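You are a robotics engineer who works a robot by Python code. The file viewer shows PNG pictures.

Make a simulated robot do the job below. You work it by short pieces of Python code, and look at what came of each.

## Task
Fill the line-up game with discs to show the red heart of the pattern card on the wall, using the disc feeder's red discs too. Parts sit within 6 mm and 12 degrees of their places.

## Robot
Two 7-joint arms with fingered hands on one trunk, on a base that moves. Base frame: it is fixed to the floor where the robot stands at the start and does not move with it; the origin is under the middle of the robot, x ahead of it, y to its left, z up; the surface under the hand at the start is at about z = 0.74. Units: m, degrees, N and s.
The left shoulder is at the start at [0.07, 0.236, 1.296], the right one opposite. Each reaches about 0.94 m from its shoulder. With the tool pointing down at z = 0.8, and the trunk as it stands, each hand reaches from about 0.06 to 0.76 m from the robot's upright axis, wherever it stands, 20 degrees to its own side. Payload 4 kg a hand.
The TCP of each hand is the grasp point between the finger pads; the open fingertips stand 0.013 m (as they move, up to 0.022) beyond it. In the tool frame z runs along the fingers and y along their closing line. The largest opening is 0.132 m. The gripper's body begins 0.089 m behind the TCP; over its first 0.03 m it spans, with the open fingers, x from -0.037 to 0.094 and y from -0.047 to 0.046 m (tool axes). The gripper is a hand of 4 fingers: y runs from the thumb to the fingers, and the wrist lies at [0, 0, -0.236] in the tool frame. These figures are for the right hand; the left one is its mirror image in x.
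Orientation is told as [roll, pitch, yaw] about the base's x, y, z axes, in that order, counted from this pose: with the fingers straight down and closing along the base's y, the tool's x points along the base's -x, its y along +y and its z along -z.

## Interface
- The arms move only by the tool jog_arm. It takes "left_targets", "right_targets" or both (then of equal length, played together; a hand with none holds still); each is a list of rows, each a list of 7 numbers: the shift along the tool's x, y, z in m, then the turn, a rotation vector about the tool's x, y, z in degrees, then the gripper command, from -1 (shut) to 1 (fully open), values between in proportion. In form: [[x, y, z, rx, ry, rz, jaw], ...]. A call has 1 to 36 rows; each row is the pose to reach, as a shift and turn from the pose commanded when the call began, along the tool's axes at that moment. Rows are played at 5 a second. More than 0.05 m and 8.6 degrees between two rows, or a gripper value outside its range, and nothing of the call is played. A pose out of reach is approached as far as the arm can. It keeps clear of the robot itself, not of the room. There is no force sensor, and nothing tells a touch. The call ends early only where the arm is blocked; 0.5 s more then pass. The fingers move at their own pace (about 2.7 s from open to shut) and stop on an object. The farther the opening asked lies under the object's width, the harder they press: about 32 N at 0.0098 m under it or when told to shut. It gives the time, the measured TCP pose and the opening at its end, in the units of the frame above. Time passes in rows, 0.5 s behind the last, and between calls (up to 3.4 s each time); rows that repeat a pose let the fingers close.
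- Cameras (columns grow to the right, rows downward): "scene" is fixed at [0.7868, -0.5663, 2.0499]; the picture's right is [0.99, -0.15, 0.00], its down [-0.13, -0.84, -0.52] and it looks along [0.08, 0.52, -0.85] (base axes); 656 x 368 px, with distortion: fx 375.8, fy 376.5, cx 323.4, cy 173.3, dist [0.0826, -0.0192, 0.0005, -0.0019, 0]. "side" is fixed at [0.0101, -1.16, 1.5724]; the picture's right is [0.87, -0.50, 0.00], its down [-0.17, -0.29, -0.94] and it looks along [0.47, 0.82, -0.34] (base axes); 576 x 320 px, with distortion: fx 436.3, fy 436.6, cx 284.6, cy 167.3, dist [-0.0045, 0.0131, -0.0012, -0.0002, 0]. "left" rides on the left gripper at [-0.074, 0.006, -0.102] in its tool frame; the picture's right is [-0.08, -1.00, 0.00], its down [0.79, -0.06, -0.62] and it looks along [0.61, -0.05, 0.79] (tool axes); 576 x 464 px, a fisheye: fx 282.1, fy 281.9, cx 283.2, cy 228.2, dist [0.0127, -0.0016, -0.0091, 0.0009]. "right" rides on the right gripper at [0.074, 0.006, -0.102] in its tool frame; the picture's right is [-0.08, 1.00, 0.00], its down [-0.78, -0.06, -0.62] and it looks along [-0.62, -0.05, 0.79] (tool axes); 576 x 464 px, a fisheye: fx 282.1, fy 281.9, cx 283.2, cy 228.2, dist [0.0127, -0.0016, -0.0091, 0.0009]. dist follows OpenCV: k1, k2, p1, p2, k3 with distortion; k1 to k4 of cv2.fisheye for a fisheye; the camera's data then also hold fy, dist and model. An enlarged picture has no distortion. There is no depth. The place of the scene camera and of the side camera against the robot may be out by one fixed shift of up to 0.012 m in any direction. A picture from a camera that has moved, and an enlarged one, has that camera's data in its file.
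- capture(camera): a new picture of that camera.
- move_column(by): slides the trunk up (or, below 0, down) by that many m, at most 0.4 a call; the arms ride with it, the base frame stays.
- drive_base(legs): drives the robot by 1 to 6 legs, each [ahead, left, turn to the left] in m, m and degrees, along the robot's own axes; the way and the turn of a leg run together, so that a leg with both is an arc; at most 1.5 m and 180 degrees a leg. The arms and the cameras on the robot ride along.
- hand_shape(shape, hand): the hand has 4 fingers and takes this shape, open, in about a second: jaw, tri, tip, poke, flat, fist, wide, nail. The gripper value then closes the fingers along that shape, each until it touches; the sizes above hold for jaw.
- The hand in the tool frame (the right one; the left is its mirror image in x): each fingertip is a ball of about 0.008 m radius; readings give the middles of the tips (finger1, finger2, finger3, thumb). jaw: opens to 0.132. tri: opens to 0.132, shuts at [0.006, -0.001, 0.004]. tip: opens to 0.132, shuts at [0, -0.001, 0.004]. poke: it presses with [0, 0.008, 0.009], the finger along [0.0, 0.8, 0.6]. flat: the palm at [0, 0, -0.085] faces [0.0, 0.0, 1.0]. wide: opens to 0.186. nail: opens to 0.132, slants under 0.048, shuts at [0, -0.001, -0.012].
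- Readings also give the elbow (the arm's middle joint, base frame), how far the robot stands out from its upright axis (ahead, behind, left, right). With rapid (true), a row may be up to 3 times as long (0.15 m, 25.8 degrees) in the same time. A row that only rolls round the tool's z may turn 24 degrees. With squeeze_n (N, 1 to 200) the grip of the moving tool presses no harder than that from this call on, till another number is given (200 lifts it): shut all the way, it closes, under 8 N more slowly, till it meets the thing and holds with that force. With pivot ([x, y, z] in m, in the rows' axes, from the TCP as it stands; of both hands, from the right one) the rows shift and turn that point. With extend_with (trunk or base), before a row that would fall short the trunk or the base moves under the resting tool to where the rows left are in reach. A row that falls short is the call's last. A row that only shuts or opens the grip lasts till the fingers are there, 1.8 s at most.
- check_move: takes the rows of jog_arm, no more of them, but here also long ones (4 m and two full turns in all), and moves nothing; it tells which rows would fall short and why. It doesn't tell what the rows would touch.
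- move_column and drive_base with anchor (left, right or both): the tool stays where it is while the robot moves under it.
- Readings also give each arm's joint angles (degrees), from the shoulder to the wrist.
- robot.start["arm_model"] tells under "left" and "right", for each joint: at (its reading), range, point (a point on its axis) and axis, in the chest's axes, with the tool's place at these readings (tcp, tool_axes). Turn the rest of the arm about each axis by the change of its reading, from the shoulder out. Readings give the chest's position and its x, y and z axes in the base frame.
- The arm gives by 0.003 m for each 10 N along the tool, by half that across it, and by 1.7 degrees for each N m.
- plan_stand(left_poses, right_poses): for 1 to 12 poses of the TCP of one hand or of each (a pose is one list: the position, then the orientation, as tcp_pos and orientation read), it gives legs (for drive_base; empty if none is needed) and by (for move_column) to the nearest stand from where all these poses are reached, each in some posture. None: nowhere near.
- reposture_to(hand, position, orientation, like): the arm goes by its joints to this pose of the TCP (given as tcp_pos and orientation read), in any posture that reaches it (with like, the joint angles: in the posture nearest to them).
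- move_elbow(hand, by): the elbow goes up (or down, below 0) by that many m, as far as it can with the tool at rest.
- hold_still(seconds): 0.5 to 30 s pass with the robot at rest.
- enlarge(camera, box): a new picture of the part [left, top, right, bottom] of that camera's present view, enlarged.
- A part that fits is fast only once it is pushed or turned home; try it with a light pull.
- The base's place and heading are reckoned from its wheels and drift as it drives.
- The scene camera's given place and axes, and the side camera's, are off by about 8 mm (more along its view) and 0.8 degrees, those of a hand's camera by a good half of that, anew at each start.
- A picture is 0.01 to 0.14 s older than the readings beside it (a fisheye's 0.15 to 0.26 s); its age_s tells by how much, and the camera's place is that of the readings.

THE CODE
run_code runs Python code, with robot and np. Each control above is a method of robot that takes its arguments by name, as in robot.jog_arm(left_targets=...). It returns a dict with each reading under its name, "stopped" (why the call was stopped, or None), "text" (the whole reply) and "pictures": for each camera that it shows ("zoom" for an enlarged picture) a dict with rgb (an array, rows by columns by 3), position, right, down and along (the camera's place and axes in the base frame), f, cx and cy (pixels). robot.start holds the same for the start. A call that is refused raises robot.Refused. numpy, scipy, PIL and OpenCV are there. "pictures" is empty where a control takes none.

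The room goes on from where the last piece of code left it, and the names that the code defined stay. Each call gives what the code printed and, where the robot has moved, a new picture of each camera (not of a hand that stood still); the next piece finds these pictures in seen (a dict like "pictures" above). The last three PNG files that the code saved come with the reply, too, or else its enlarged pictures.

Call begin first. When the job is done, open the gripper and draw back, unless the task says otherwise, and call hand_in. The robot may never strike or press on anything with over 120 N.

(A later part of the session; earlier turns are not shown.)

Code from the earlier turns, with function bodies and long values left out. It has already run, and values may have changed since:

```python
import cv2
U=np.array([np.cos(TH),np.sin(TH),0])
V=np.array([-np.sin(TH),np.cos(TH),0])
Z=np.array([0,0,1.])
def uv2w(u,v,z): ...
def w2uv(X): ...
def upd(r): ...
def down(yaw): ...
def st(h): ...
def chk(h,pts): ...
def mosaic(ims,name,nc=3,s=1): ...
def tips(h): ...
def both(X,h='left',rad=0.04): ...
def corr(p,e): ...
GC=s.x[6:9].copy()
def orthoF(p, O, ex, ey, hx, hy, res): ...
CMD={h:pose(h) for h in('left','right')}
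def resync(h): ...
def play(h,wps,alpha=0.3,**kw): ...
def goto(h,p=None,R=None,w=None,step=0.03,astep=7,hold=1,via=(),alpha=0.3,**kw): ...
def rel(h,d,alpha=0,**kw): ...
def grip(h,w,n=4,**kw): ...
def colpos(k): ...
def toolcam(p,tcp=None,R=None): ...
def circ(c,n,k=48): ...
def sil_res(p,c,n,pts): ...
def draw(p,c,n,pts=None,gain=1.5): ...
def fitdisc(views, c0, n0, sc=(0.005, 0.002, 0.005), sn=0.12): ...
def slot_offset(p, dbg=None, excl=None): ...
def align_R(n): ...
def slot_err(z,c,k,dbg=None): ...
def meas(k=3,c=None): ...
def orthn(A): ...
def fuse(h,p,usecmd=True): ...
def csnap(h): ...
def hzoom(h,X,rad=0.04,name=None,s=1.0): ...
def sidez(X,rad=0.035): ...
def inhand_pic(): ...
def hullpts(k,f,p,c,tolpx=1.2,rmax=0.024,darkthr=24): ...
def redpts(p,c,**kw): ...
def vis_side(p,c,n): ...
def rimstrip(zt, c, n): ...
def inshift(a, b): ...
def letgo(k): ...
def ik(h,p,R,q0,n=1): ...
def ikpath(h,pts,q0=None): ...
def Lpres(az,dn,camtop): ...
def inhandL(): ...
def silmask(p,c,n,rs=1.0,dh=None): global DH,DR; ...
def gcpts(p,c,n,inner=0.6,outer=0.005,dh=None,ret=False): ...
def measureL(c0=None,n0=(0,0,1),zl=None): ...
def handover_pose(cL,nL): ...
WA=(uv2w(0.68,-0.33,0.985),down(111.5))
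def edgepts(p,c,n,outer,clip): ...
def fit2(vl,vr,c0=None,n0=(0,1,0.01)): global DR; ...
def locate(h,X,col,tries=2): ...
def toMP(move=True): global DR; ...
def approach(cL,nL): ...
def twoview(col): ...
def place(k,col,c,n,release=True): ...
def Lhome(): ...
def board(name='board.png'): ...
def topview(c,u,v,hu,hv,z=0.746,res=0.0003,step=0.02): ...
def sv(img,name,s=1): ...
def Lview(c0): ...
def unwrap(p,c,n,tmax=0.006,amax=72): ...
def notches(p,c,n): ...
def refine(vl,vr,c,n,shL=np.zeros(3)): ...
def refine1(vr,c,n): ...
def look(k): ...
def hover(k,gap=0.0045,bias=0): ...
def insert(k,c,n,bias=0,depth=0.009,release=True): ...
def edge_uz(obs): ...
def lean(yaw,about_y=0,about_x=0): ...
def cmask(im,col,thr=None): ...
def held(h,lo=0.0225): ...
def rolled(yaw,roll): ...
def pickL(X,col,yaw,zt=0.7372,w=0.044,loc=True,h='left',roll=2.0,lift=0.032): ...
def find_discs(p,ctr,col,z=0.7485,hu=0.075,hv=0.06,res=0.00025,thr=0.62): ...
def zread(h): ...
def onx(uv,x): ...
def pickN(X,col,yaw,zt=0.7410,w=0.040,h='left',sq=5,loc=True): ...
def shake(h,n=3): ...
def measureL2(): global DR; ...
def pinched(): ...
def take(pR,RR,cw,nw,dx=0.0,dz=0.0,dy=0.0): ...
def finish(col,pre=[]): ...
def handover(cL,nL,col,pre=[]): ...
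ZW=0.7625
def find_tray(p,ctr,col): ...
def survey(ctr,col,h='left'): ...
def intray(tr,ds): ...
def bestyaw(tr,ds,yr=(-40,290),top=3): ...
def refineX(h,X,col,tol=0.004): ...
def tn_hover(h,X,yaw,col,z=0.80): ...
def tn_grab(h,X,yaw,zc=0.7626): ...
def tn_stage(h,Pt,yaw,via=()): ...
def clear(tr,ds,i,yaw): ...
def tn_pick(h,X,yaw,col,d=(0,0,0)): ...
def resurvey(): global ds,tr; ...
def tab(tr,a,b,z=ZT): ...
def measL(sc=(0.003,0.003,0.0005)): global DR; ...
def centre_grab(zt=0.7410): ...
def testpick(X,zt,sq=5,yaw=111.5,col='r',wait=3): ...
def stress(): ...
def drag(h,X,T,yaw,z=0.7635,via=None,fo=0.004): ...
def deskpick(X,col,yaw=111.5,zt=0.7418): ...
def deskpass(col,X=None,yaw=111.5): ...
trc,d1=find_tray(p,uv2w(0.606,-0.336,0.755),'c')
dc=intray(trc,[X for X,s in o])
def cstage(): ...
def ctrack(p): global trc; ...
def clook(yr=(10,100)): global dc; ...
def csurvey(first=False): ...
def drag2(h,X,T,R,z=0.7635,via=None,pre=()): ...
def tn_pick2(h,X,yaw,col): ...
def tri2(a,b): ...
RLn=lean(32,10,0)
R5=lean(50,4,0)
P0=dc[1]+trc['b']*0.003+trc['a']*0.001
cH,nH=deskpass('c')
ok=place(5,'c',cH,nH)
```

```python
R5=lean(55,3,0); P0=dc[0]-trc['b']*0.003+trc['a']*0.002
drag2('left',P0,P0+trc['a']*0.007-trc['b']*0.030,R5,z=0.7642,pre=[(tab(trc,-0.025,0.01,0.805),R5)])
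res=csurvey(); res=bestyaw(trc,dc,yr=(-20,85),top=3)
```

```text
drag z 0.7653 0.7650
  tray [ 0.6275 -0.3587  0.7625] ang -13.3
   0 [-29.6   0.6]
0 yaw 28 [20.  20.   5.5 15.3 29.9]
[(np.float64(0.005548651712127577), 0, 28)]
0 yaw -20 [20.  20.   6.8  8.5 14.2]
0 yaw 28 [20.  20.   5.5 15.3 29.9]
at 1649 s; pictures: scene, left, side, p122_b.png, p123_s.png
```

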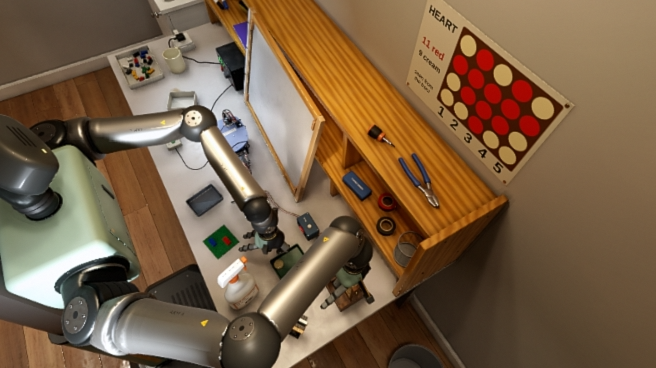

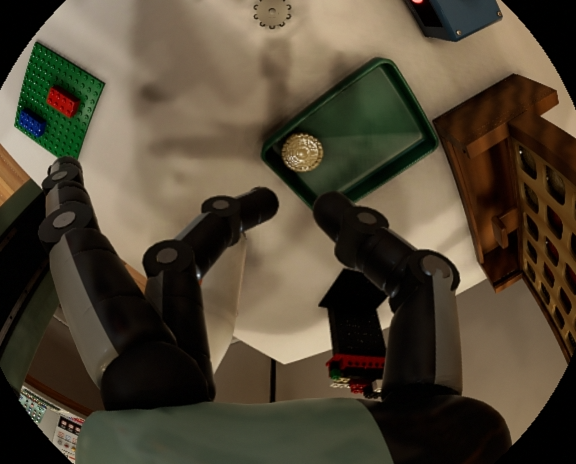

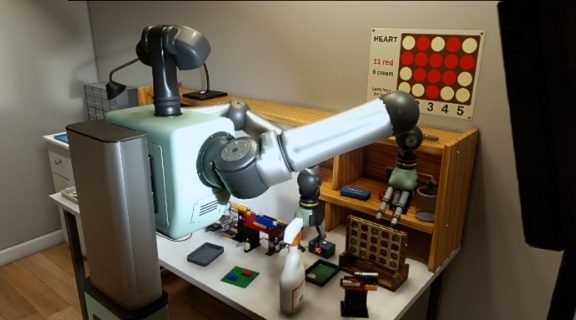

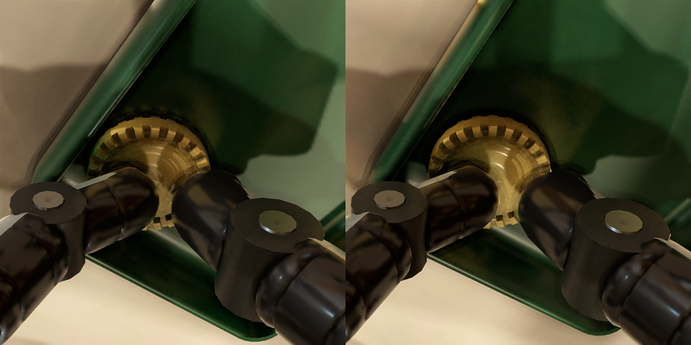

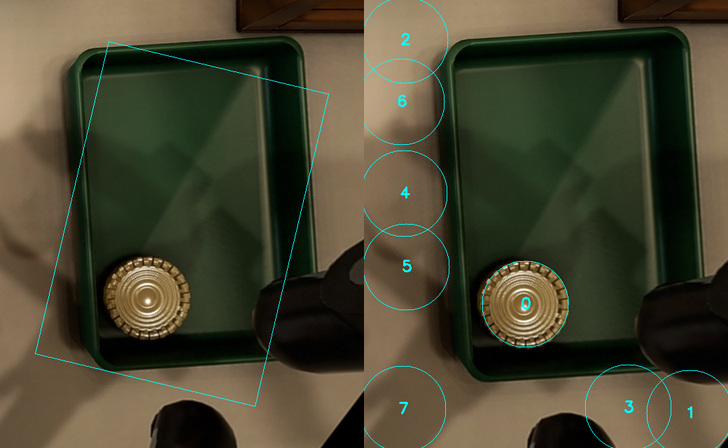

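```python
trc=dict(trc,c=uv2w(0.6355,-0.362,ZW),a=U.copy(),b=V.copy())
def csurvey2():
    c=w2uv(trc['c']); goto('left',uv2w(max(0.60,c[0]-0.025),c[1],0.85),down(70),w=0.016,via=[(np.r_[CMD['left'][0][:2],max(0.82,CMD['left'][0][2])],CMD['left'][1])],hold=2)
    return clook()
res=csurvey2(); res=bestyaw(trc,dc,yr=(-40,300),top=4)
```

```text
tray [ 0.6354 -0.3658  0.7625] ang 3.5
   0 [-35.2  15.8]
0 yaw 64 [20.  20.  -6.2 17.9 46.6]
[(np.float64(-0.006225319138921628), 0, 64)]
0 yaw 251 [20.  20.  22.7 -0.6 -0.2]
0 yaw 230 [20.  20.  16.4 -0.6  1.1]
0 yaw 182 [20.  20.  -0.6 -0.8 21. ]
0 yaw -28 [20.  20.  -2.5 -1.7 -1.8]
at 1650 s; pictures: scene, left, side, p124_s.png
```

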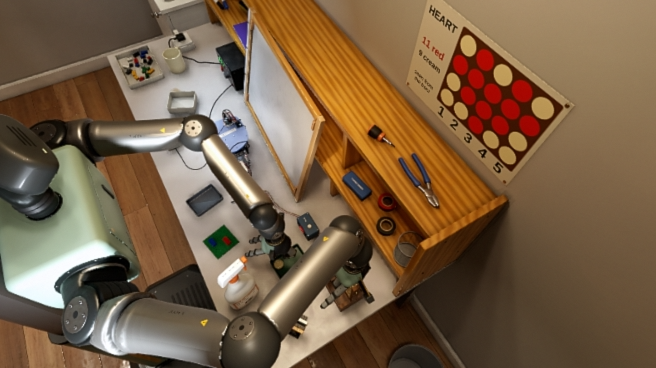

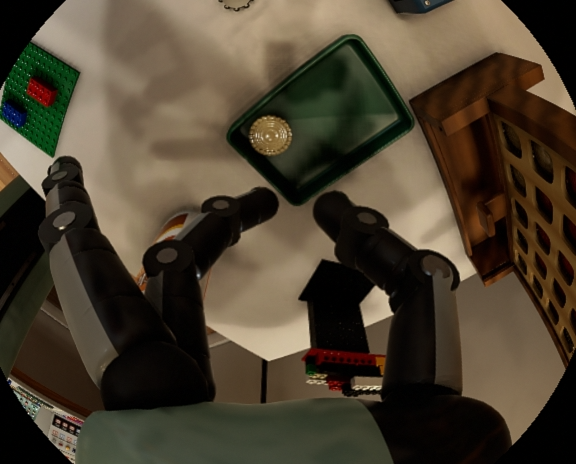

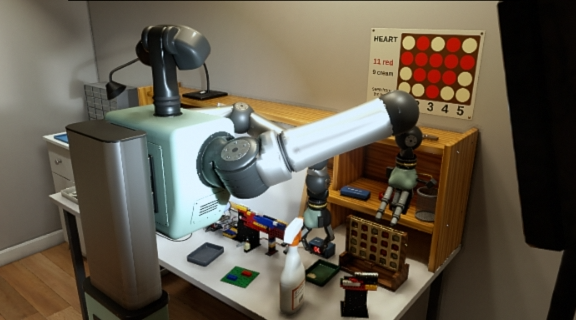

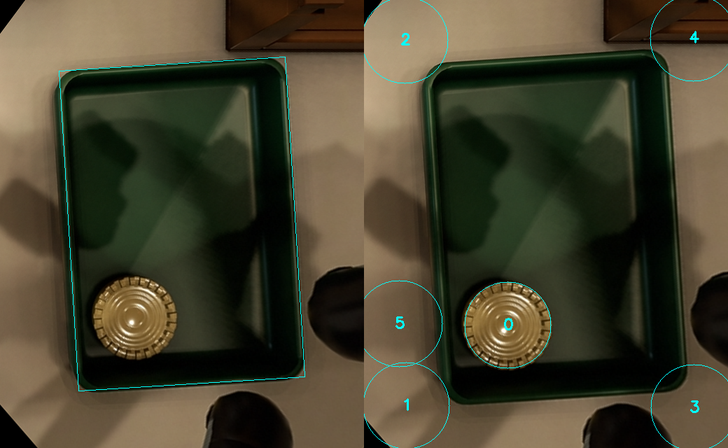

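```python
def traymove(du,dv,a=0.008,b=-0.004):
    global trc
    R=down(70); P0=tab(trc,a,b,0.0); d=U*du+V*dv
    goto('left',P0+Z*0.785,R,w=0.004,hold=2,step=0.02)
    goto('left',P0+Z*0.765,R,step=0.008,hold=1); goto('left',P0+Z*0.7574,R,step=0.003,hold=1,alpha=0); z0=zread('left')
    goto('left',P0+Z*0.7574+d,R,step=0.004,hold=1,alpha=0); print('  z %.4f %.4f'%(z0,zread('left')))
    rel('left',Z*0.04,step=0.012); goto('left',w=0.016); trc=dict(trc,c=trc['c']+d*0.9)
traymove(-0.022,0.034)
res=csurvey2()
```

```text
SHORT left [-0.0017 -0.0011  0.0215] [ 0.0997 -0.1003 -0.2999]
time_s: 1652.8
left_tcp_pos: [0.7325, -0.1089, 0.7865]
left_orientation: [-0.1, -0.1, 70.3]
left_width: 0.0042
left_shape: tip
left_fingertips: [[-0.0228, 0.1021, -0.0123], [0.0001, 0.0097, 0.0049], [0.0228, 0.102, -0.0124], [-0.0005, -0.0123, 0.0027]]
left_joint angles: [72.2, -22.8, -93.7, 41.6, -79.5, -13.6, -67.9]
left_elbow: [0.5229, 0.0786, 1.1579]
left hand out of reach, approached as far as the arm can: row 1 (row 1: the arm would meet the robot's body; short by 0.004 m and 0.0 degrees)
right_tcp_pos: [0.8979, -0.272, 0.9992]
right_orientation: [-0.1, -0.2, 111.4]
right_width: 0.0229
right_shape: tip
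right_fingertips: [[0.0233, 0.0979, -0.0082], [-0.0002, 0.0208, 0.0059], [-0.0231, 0.1021, -0.0118], [0.0002, -0.0208, 0.0041]]
right_joint angles: [120.5, 45.8, -130.2, 84.2, -74.6, 22.2, -55.4]
right_elbow: [0.6697, -0.4443, 1.3704]
left joints allow a turn about the tool's z of: [110.0, 0.0]
trunk travel left (down, up): [-0.731, 0.209]
robot x, y, heading: [0.2094, -0.1257, 21.9]
stands out: [0.647, 0.288, 0.308, 0.553]
chest position: [0.2169, -0.1272, 1.2535]
chest axes: [[0.928, 0.3727, -0.004], [-0.3727, 0.928, 0.0022], [0.0045, -0.0006, 1.0]]
Traceback (most recent call last):
  File "code141", line 8, in <module>
    traymove(-0.022,0.034)
    ~~~~~~~~^^^^^^^^^^^^^^
  File "code141", line 5, in traymove
    goto('left',P0+Z*0.765,R,step=0.008,hold=1); goto('left',P0+Z*0.7574,R,step=0.003,hold=1,alpha=0); z0=zread('left')
    ~~~~^^^^^^^^^^^^^^^^^^^^^^^^^^^^^^^^^^^^^^^
  File "code29", line 20, in goto
    return play(h,wps+[wps[-1]]*hold,alpha,**kw)
  File "code29", line 10, in play
    print('SHORT',h,q-pc,np.degrees(dr)); print(r['text']); resync(h); raise Short()
                                                                       ^^^^^^^^^^^^^
Short
at 1653 s; pictures: scene, left, side
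```

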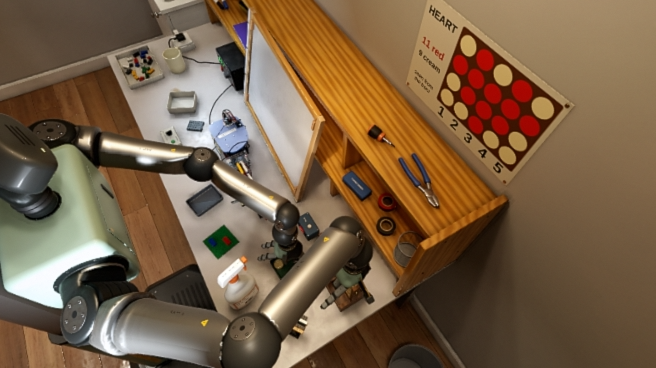

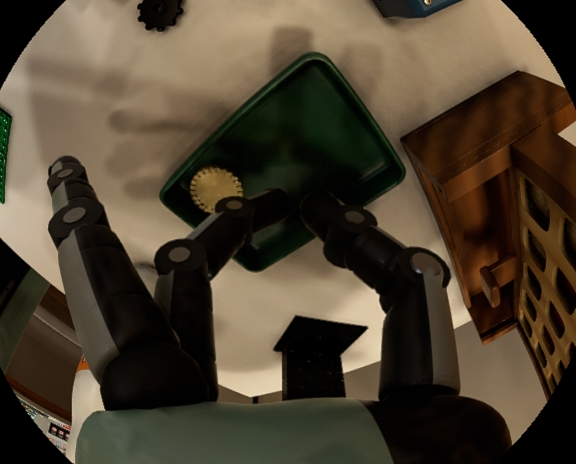

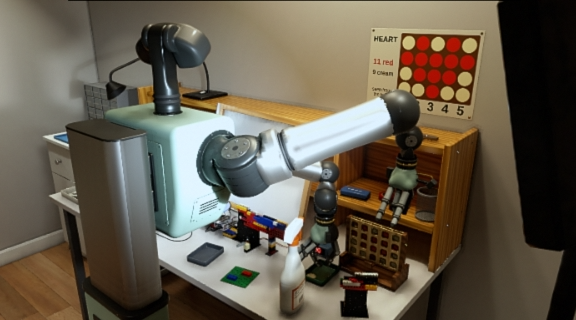

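```python
goto('left',tab(trc,-0.005,0.008,0.80),down(60),step=0.01)
for (a,b,yaw) in ((0.002,0.008,45),(-0.002,0.004,45),(-0.015,-0.01,35),(0.003,0.012,40)):
    P0=tab(trc,a,b,0); print(a,b,yaw,chk('left',[(P0+Z*0.785,down(yaw)),(P0+Z*0.7574,down(yaw)),(P0+Z*0.7574-U*0.022+V*0.034,down(yaw))])[:150].replace('\n',' '))
```

```text
0.002 0.008 45 every row is in reach left fingertips at the last pose, as now bent (base frame): [[0.636, 0.013, 0.768], [0.684, -0.069, 0.751], [0.603, -0.02, 0.768
-0.002 0.004 45 every row is in reach left fingertips at the last pose, as now bent (base frame): [[0.634, 0.007, 0.768], [0.682, -0.074, 0.751], [0.601, -0.025, 0.76
-0.015 -0.01 35 left hand would fall short: row 2 (row 2: the arm would meet the robot's body; short by 0.017 m and 0.0 degrees; another posture of the arm reaches th
0.003 0.012 40 every row is in reach left fingertips at the last pose, as now bent (base frame): [[0.643, 0.021, 0.768], [0.684, -0.064, 0.751], [0.607, -0.008, 0.76
at 1654 s; pictures: scene, left, side
```

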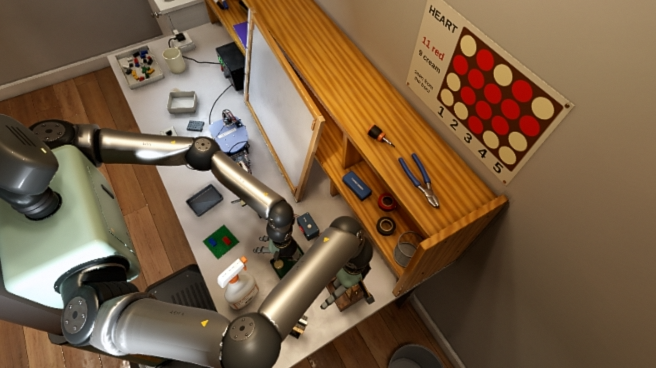

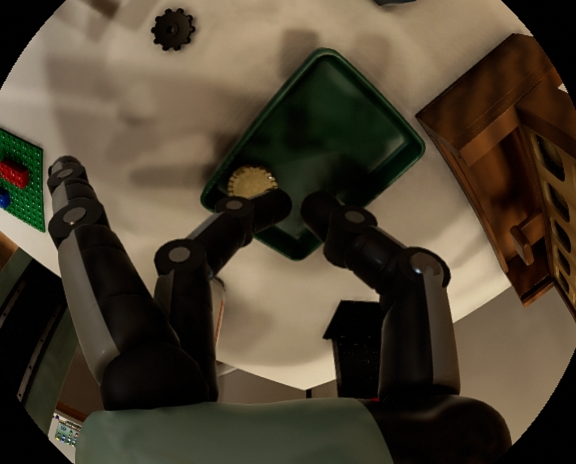

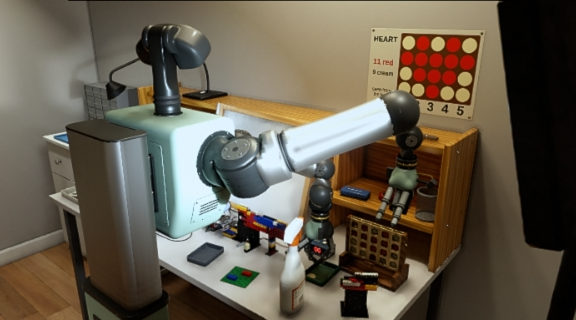

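```python
def traymove(du,dv,a=0.002,b=0.007,yaw=47):
    global trc
    R=down(yaw); P0=tab(trc,a,b,0.0); d=U*du+V*dv
    goto('left',P0+Z*0.785,R,w=0.004,hold=2,step=0.02)
    goto('left',P0+Z*0.765,R,step=0.008,hold=1); goto('left',P0+Z*0.7574,R,step=0.003,hold=1,alpha=0); z0=zread('left')
    goto('left',P0+Z*0.7574+d,R,step=0.004,hold=1,alpha=0); print('  z %.4f %.4f'%(z0,zread('left')))
    rel('left',Z*0.04,step=0.012); goto('left',w=0.016); trc=dict(trc,c=trc['c']+d*0.9)
traymove(-0.022,0.034)
res=csurvey2()
```

```text
z 0.7581 0.7579
  tray [ 0.6146 -0.3331  0.7625] ang 3.6
   0 [-35.4  16.2]
0 yaw 64 [20.  20.  -6.6 17.7 46.9]
[(np.float64(-0.006614540729321838), 0, 64)]
at 1664 s; pictures: scene, left, side, p125_s.png
```

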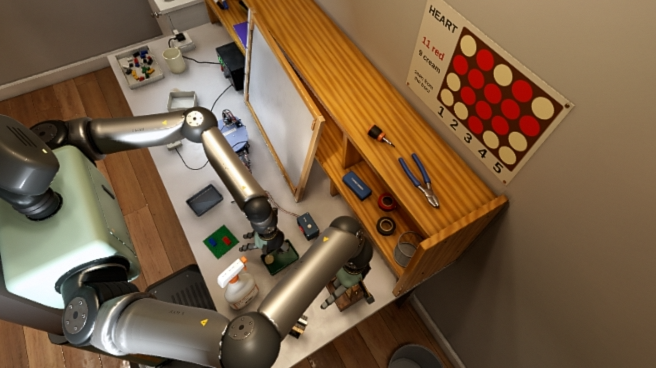

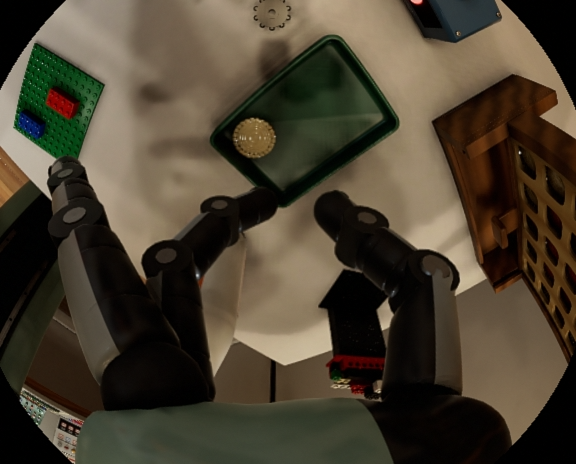

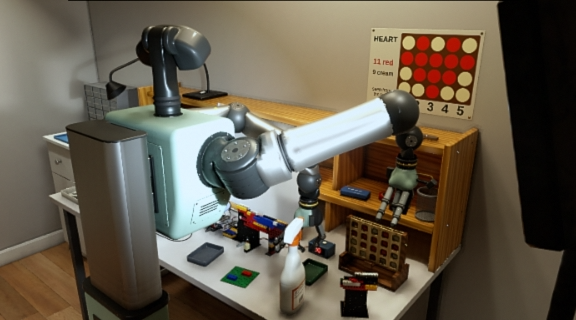

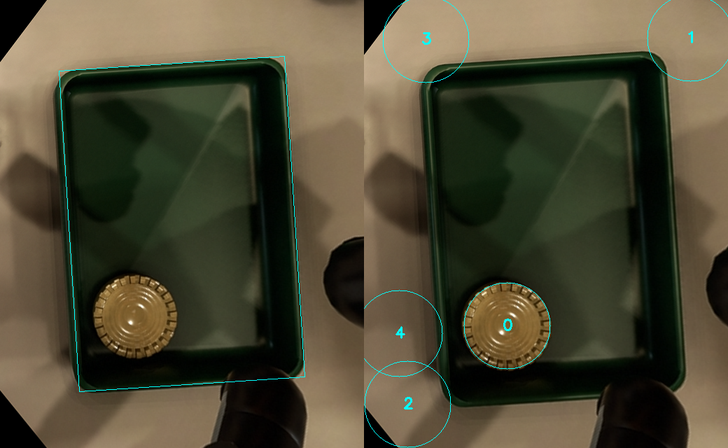

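```python
R5=lean(55,5,0); P0=np.r_[(dc[0]-trc['b']*0.003+trc['a']*0.002)[:2],0]; dd=trc['a']*0.4-trc['b']*0.92
goto('left',P0+Z*0.785,R5,w=0.004,hold=2,via=[(tab(trc,-0.02,0.01,0.805),R5)],step=0.02)
goto('left',P0+Z*0.771,R5,step=0.008,hold=1); goto('left',P0+Z*0.7658,R5,step=0.002,hold=2,alpha=0)
def lk():
    p,R=CMD['left']; return hzoom('left',p+R[:,2]*0.014,0.04)['rgb']
ims=[lk()]; print(zread('left'))
rel('left',dd*0.003,step=0.002,hold=2); ims.append(lk()); print(zread('left'))
mosaic(ims,'a.png',2,0.9)
```

```text
0.7651461485405637
0.7662804059786856
at 1669 s; pictures: scene, left, side, p126_a.png
```

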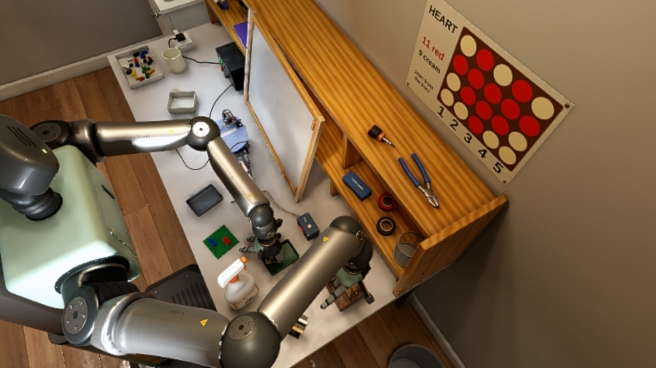

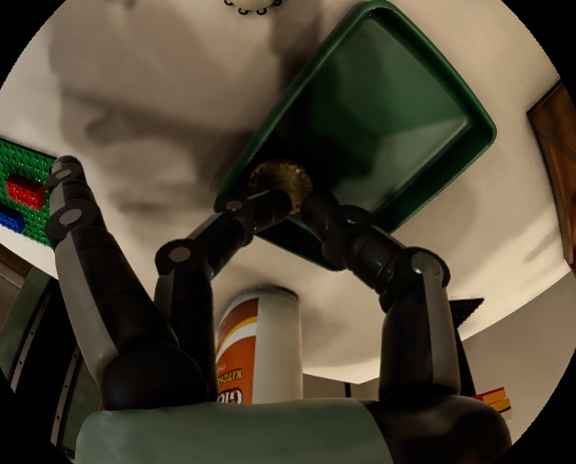

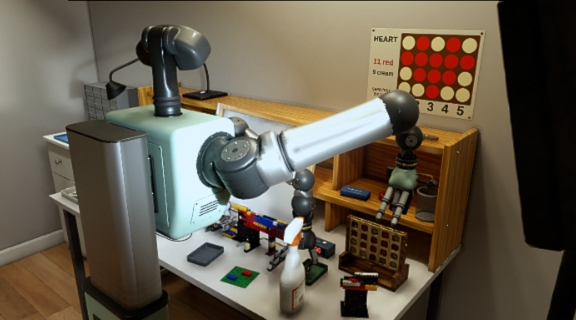

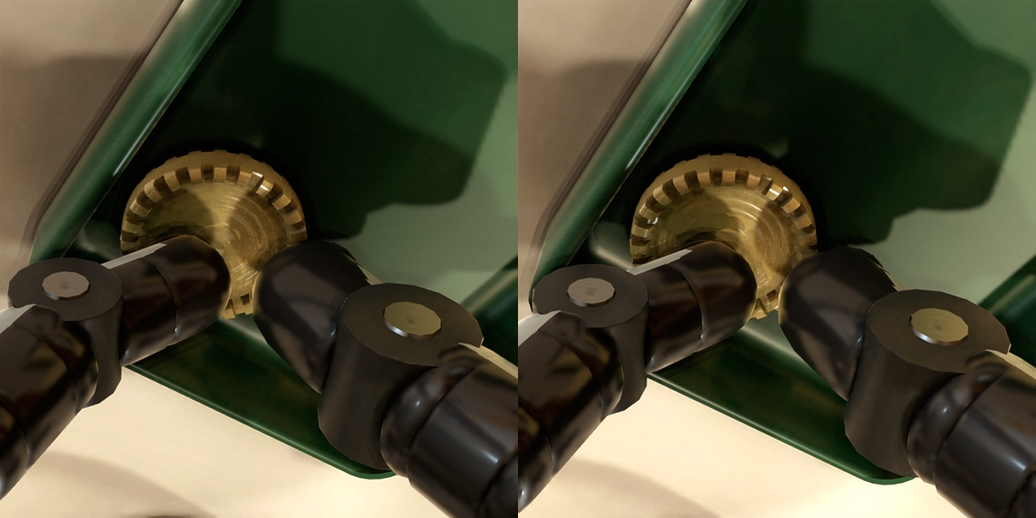

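```python
def tview():
    p,R=CMD['left']; zt=toolcam(hzoom('left',p+R[:,2]*0.014,0.045))
    return orthoF(zt,np.array([0,0,0.014]),np.array([0,-1.,0]),np.array([-1.,0,0]),0.04,0.045,0.0002)
def shiftof(a,b,box,m=30):
    x0,y0,x1,y1=box; g=lambda i:cv2.GaussianBlur(np.log(np.asarray(i).astype(np.float32).sum(2)+20),(0,0),1.2)
    A,B=g(a),g(b); r=cv2.matchTemplate(B[max(0,y0-m):y1+m,max(0,x0-m):x1+m],A[y0:y1,x0:x1],cv2.TM_CCOEFF_NORMED); i=np.unravel_index(np.argmax(r),r.shape)
    return np.array([i[1]-min(m,x0),i[0]-min(m,y0)])*0.2,round(float(r.max()),2)
goto('left',P0-dd*0.002+Z*0.7660,R5,step=0.003,hold=1,alpha=0); goto('left',P0-dd*0.002+Z*0.7652,R5,hold=2,alpha=0)
t0=tview(); print(zread('left')); rel('left',dd*0.004,step=0.002,hold=2); t1=tview(); print(zread('left'))
mosaic([t0,t1],'a.png',2,1.3)
```

```text
0.7653221940224937
0.7650934793756549
at 1671 s; pictures: scene, side, p127_a.png
```

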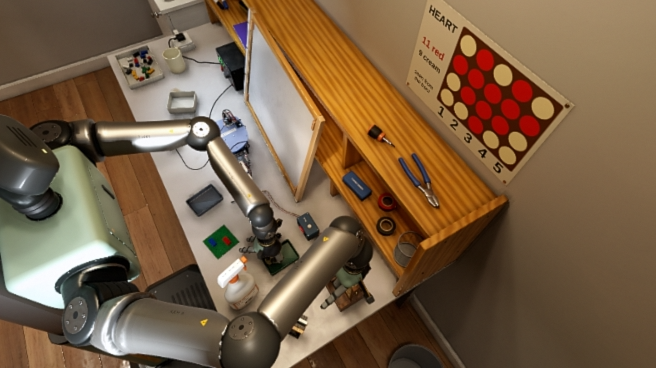

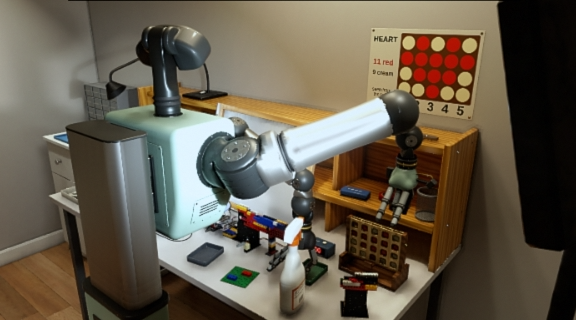

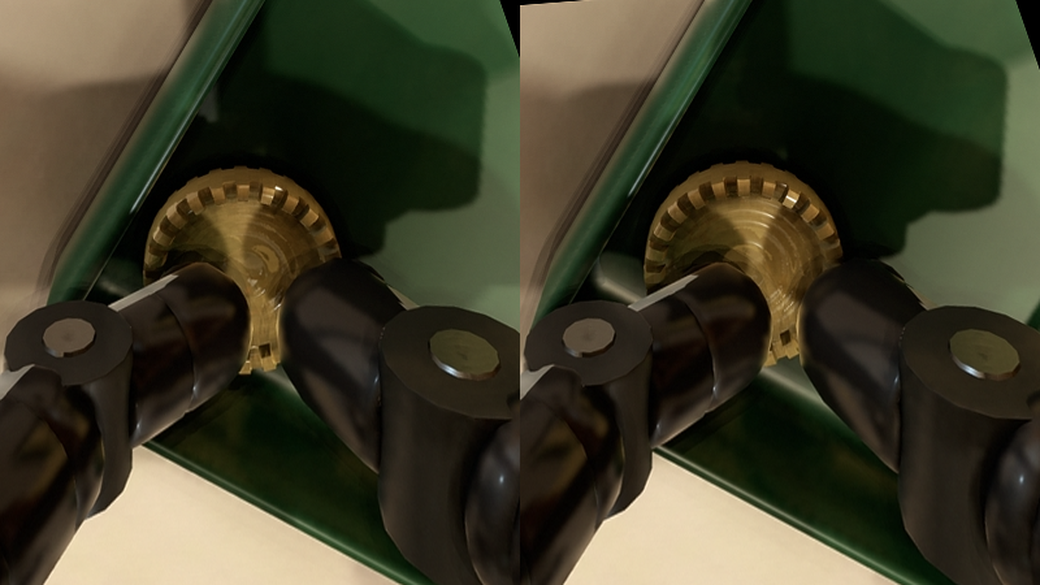

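```python
def wallx(t):
    f=np.asarray(t).astype(np.float32); m=(f[...,1]>f[...,0]*1.04)
    return np.median([np.nonzero(m[r])[0].min() for r in range(20,120,5) if m[r].any()])*0.2
zc=0.7649; goto('left',np.r_[CMD['left'][0][:2],zc],hold=2,alpha=0); t0=tview(); ims=[t0]; slip=0
for i in range(5):
    goto('left',np.r_[(CMD['left'][0]+dd*0.004)[:2],zc],step=0.002,hold=2,alpha=0); t1=tview()
    s,q=shiftof(t0,t1,(105,125,235,190)); wx=wallx(t1)-wallx(t0); print('z %.4f'%zc,'disc slip',s,q,'wall',round(wx,1)); ims.append(t1); t0=t1
    slip+=np.linalg.norm(s)
    if np.linalg.norm(s)>1.8: zc-=0.0003
    elif wx>-2.5: zc+=0.0002
    if slip>5: break
mosaic(ims,'a.png',3,0.9)
```

```text
z 0.7649 disc slip [-2.4  0. ] 0.93 wall -3.7
z 0.7646 disc slip [-2.2 -0.4] 0.95 wall -4.4
z 0.7643 disc slip [-0.8  0. ] 0.97 wall -3.0
at 1676 s; pictures: scene, left, side, p128_a.png
```

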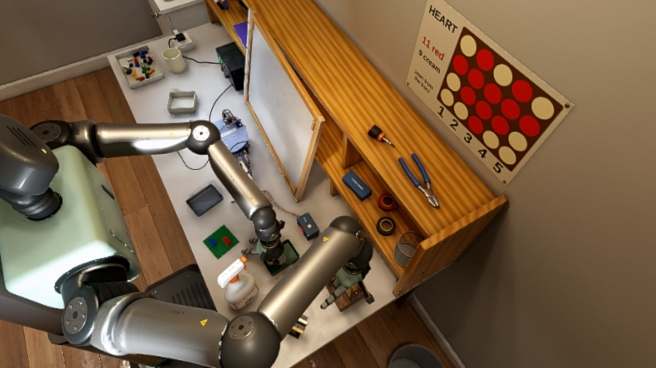

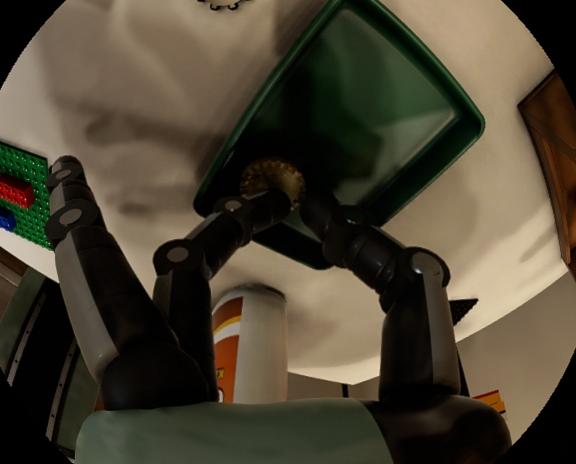

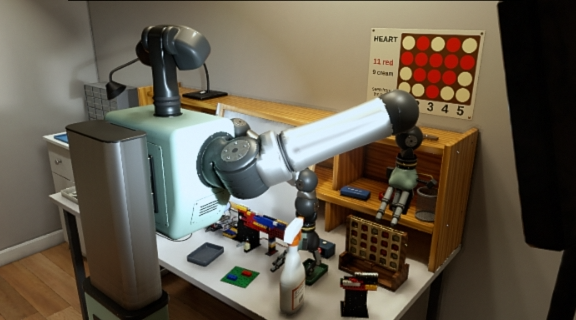

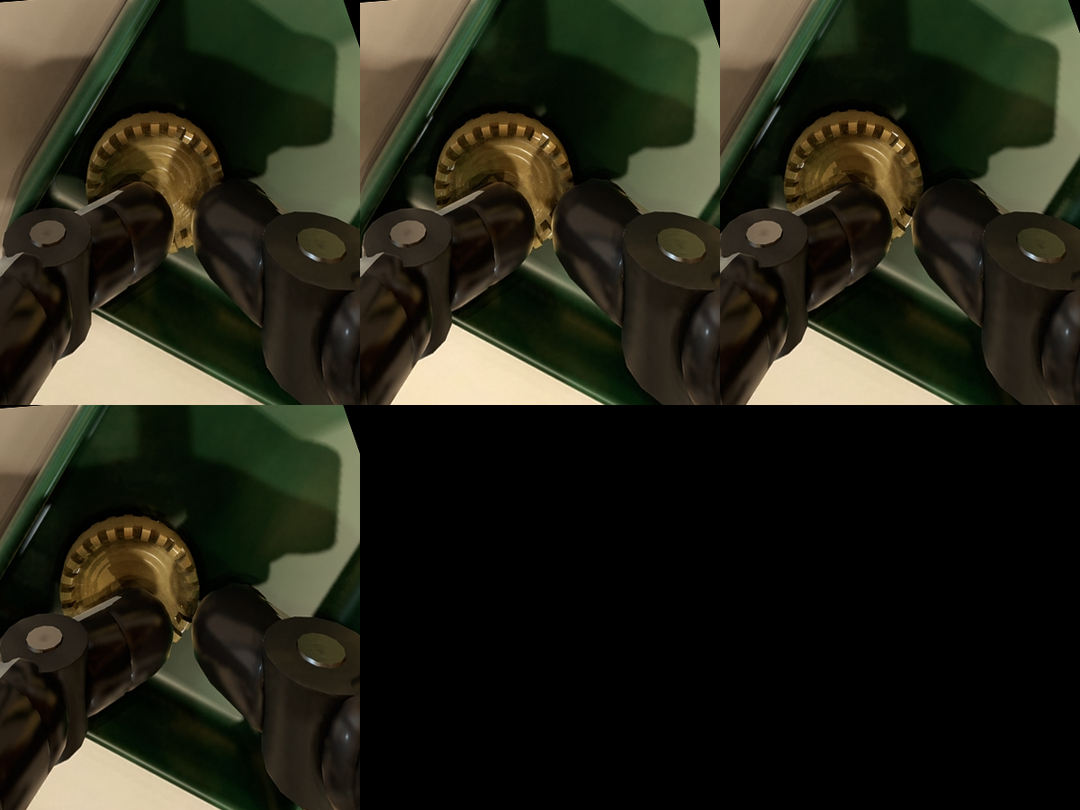

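```python
dd=trc['a']*0.65-trc['b']*0.76; slip=0
for i in range(5):
    goto('left',np.r_[(CMD['left'][0]+dd*0.004)[:2],zc],step=0.002,hold=2,alpha=0); t1=tview()
    s,q=shiftof(t0,t1,(85,128,215,190)); print('z %.4f'%zc,'disc slip',s,q); t0=t1
    slip+=np.linalg.norm(s)
    if np.linalg.norm(s)>1.8: zc-=0.0003
    if slip>7: break
rel('left',Z*0.035,step=0.012); goto('left',w=0.016)
res=csurvey2(); res=bestyaw(trc,dc,yr=(-20,90),top=3)
```

```text
z 0.7643 disc slip [ 0.  -0.2] 0.98
z 0.7643 disc slip [-0.6  0. ] 0.97
z 0.7643 disc slip [-0.8  0.4] 0.98
z 0.7643 disc slip [-1.4  0.2] 0.95
z 0.7643 disc slip [-3.6  1. ] 0.83
  tray [ 0.6203 -0.3368  0.7625] ang 3.9
   0 [-28.4   4.8]
0 yaw 58 [20.  20.   3.1 20.9 33.6]
[(np.float64(0.003140557681557774), 0, 58)]
0 yaw -14 [20.  20.   4.8  7.4  5.5]
0 yaw 58 [20.  20.   3.1 20.9 33.6]
at 1685 s; pictures: scene, left, side, p129_s.png
```

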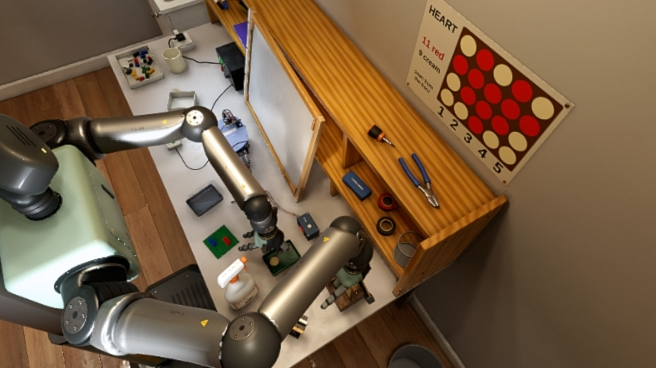

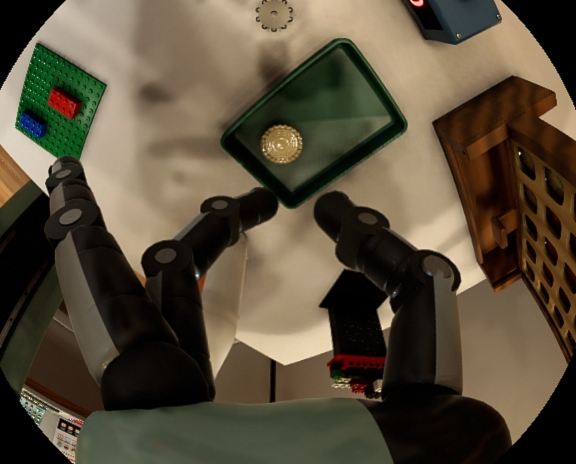

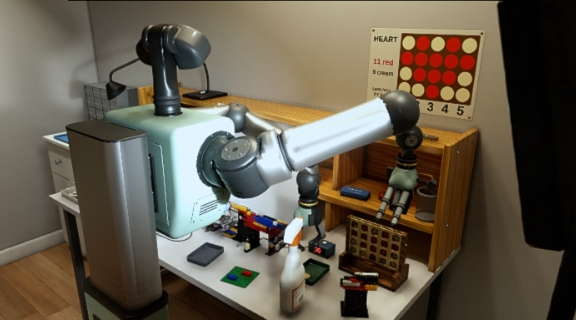

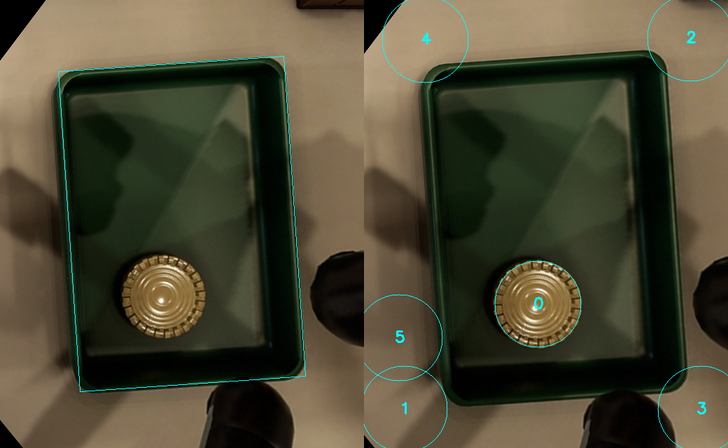

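```python
goto('left',uv2w(0.60,-0.333,0.83),down(65))
tn_pick2('left',dc[0],58,'c')
cstage()
cH,nH=deskpass('c')
```

```text
refine [-1.6  0.3] score 0.76
  refine [0.4 0.6] score 0.79
  z 0.7708 0.7620 0.7629 w 0.0121 0.0122 [[-0.0229, 0.0913, -0.0033], [0.0004, 0.0136, 0.0057], [0.0232, 0.0835, 0.0007], [-0.0006, -0.0169, 0.0034]]
  w 0.0122  w 0.0122  disc at [0.4655 0.129  0.7435] d 0.0324 0.0333 sol 1.00
  disc at [0.4652 0.1296 0.7435] d 0.0321 0.0333 sol 1.00
  pre [-0.3  0.1 -3. ] res 0.08
  z 0.7409 0.0239 0.0239
  stress 0.0239 0.0239
  L disc [-0.0005 -0.0015 -0.002 ] [-0.0153  0.0004  0.9999] res 0.05 357
  w 0.0239  w 0.0239  w 0.0239  R width 0.0018 L 0.0239
  pinched? (array([ 0.002 , -0.0003,  0.013 ]), array([ 0.005 ,  0.9997, -0.023 ]), 90)
R disc [ 0.0009 -0.0011  0.0131] [0.004  0.9956 0.0939] cost 15.6 Lshift [-1.9  1.1 -1.7] res [0.11, 0.05]
  notch fit (array([ 0.0009, -0.0012,  0.0131]), array([0.0021, 0.9945, 0.1049]), 111)
at 1740 s; pictures: scene, right, left, side, p130_b.png, p131_a.png
```

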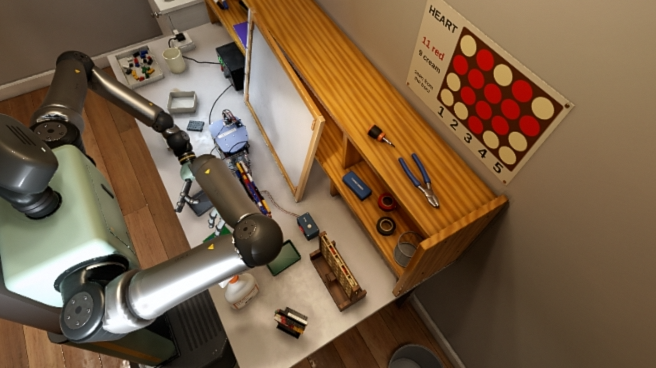

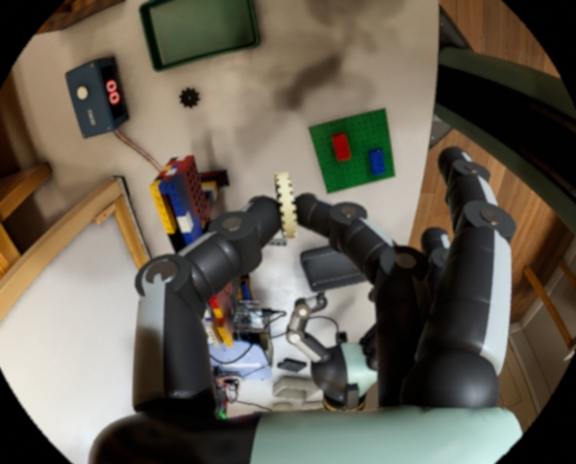

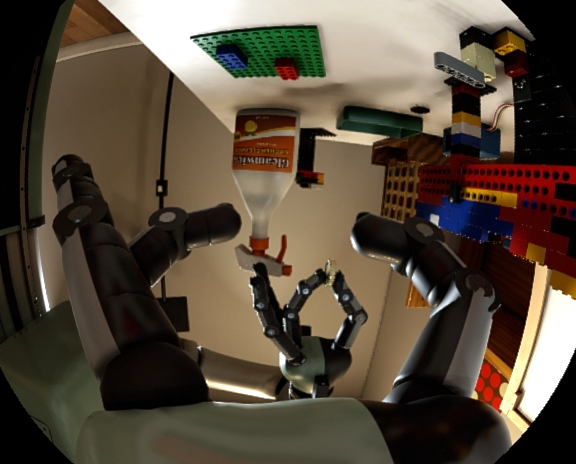

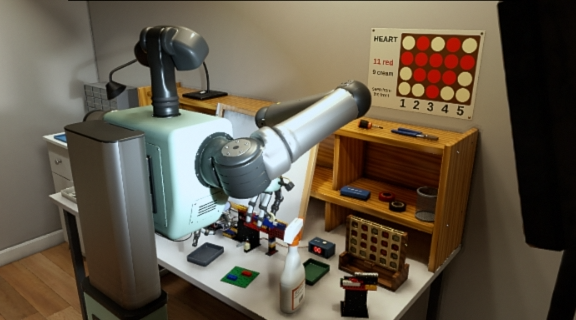

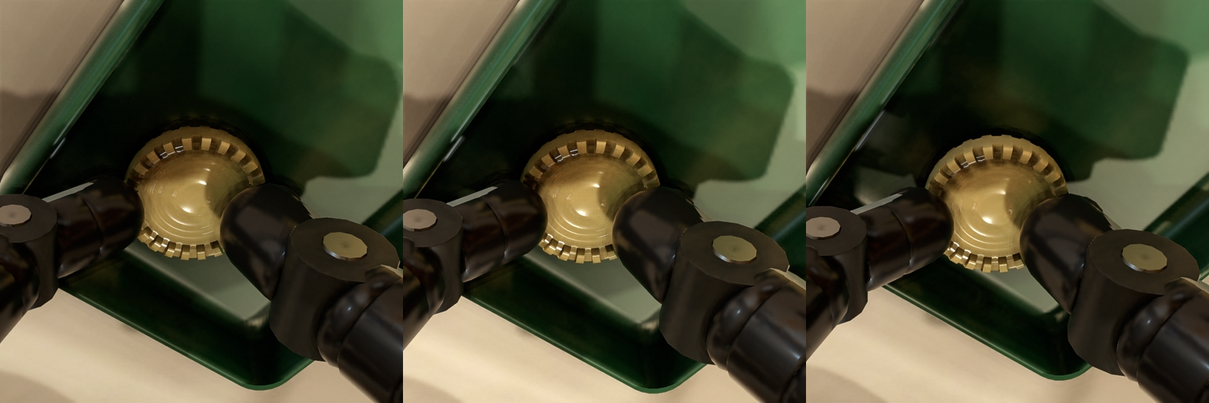

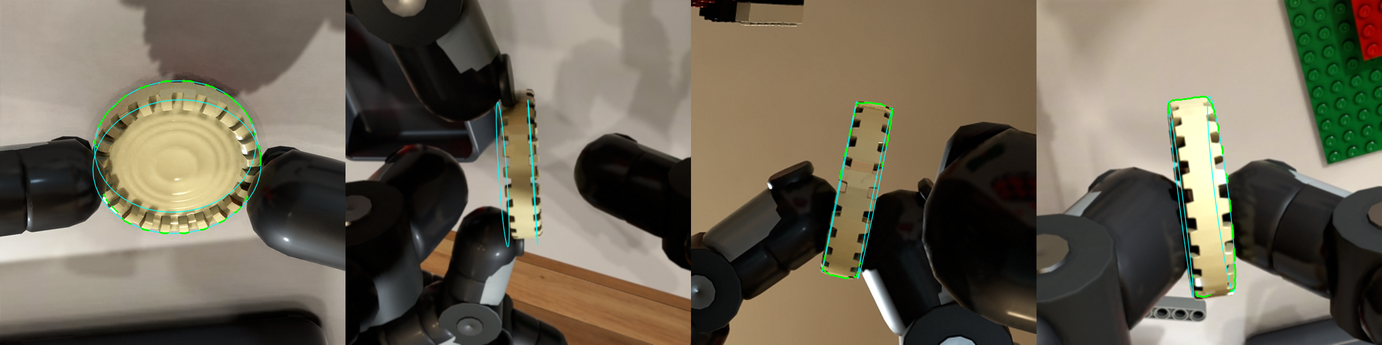

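```python
ok=place(1,'c',cH,nH)
if ok: Lhome()
```

```text
hover [ 1.2 -0.1 10.4] 114  hover [-0.5  0.4  6.9] 110  hover [-0.3  0.2  4. ] 105 tilt [-0.1 -0.1]
  depth -0.0015 err [-0.3 -0.2  0.9] lag -0.6 shift [0.   0.   0.99] tilt [ 0.  -0.2] 109
  depth 0.0035 err [-0.4 -0.4 -3.8] lag -0.3 shift [0.   0.   0.97] tilt [ 0.1 -0.1] 92
  depth 0.0090 err [-0.  -0.1 -9.5] lag -0.5 shift [0.   0.   0.96] tilt [ 0.1 -0.2] 113
True {1: 'ccrc', 2: 'crrr', 3: 'rrrc', 4: 'crrr', 5: 'ccrc'}
at 1754 s; pictures: scene, right, left, side, p132_ins.png
```

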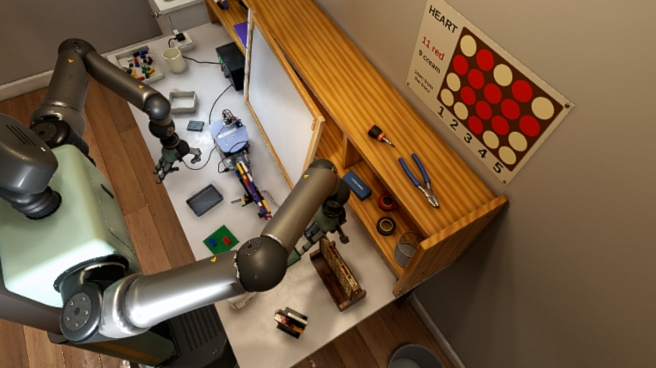

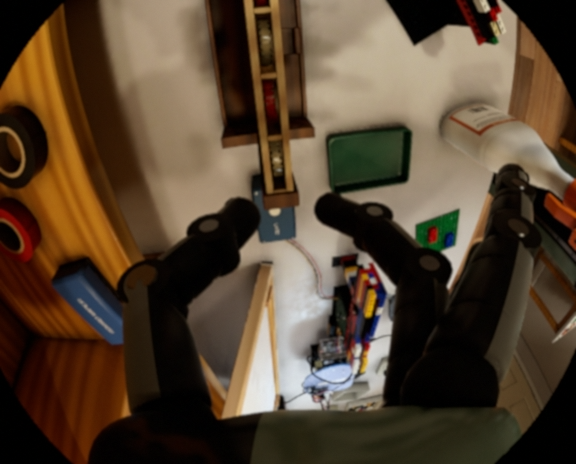

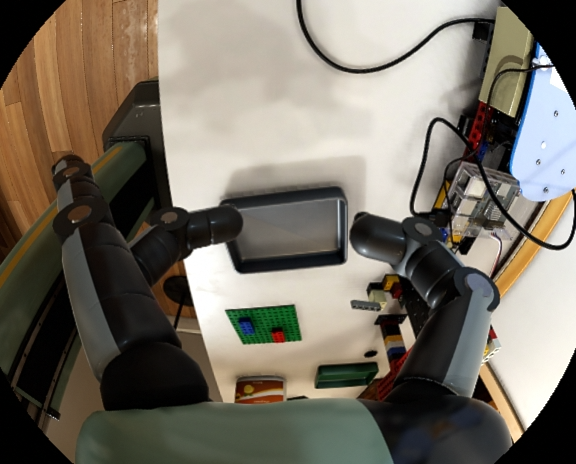

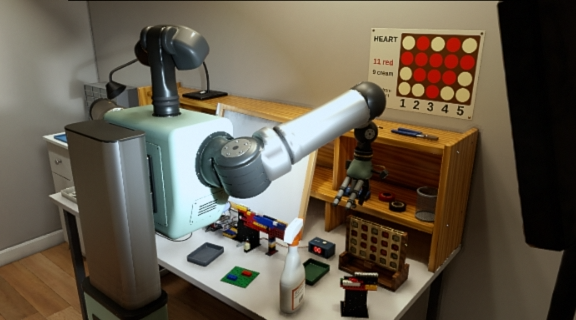

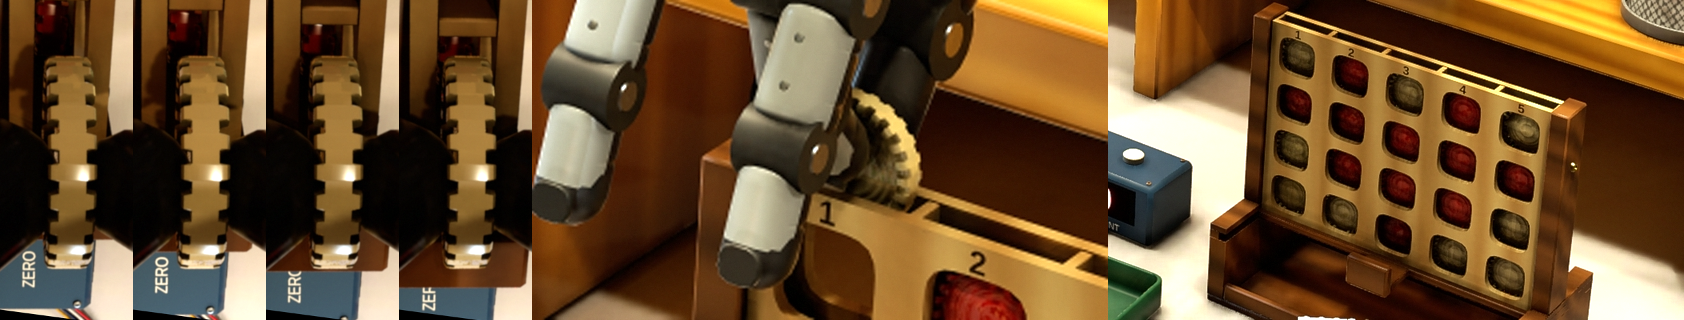

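```python
goto('right',uv2w(0.57,-0.17,1.02),down(111.5),via=[(WA[0]+Z*0.03,WA[1])],step=0.025)
goto('right',w=0.08,hold=5); goto('left',uv2w(0.47,0.15,0.89),down(111.5),w=0.08,hold=5)
upd(robot.hold_still(seconds=2))
b=sidez(GC-Z*0.075,0.1); card=robot.enlarge(camera='side',box=[350,20,500,125])['pictures']['zoom']['rgb']
hh=400; f=lambda i:cv2.resize(np.asarray(i).astype(np.uint8),(int(i.shape[1]*hh/i.shape[0]),hh),interpolation=cv2.INTER_CUBIC)
sv(np.hstack([f(np.clip(b*1.25,0,255)),f(card)]),'a.png')
s0=np.asarray(robot.start['pictures']['scene']['rgb']); s1=np.asarray(robot.capture(camera='scene')['pictures']['scene']['rgb'])
sv(np.hstack([s0[20:368,90:450],s1[20:368,90:450]]),'b.png',2.2)
d0=np.asarray(robot.start['pictures']['side']['rgb']); d1=np.asarray(robot.capture(camera='side')['pictures']['side']['rgb'])
sv(np.hstack([d0[110:320,150:480],d1[110:320,150:480]]),'c.png',2.4)
st('left');st('right')
```

```text
left t 1762.8 pos [0.3823, 0.3112, 0.8899] uv [0.4698 0.1494 0.8899] ori [-0.1, -0.2, 111.6] w 0.0798 q [95.8, 79.3, -106.4, 139.6, -82.3, -7.7, -30.6] elb [0.3116 0.377  1.2465]
right t 1762.8 pos [0.5934, 0.0512, 1.0197] uv [ 0.5709 -0.1698  1.0197] ori [0.0, -0.3, 111.2] w 0.0783 q [118.7, 8.8, -105.0, 111.0, -69.6, 22.5, 13.3] elb [ 0.5327 -0.4513  1.4076]
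at 1763 s; pictures: scene, right, left, side, p133_a.png, p134_b.png, p135_c.png
```

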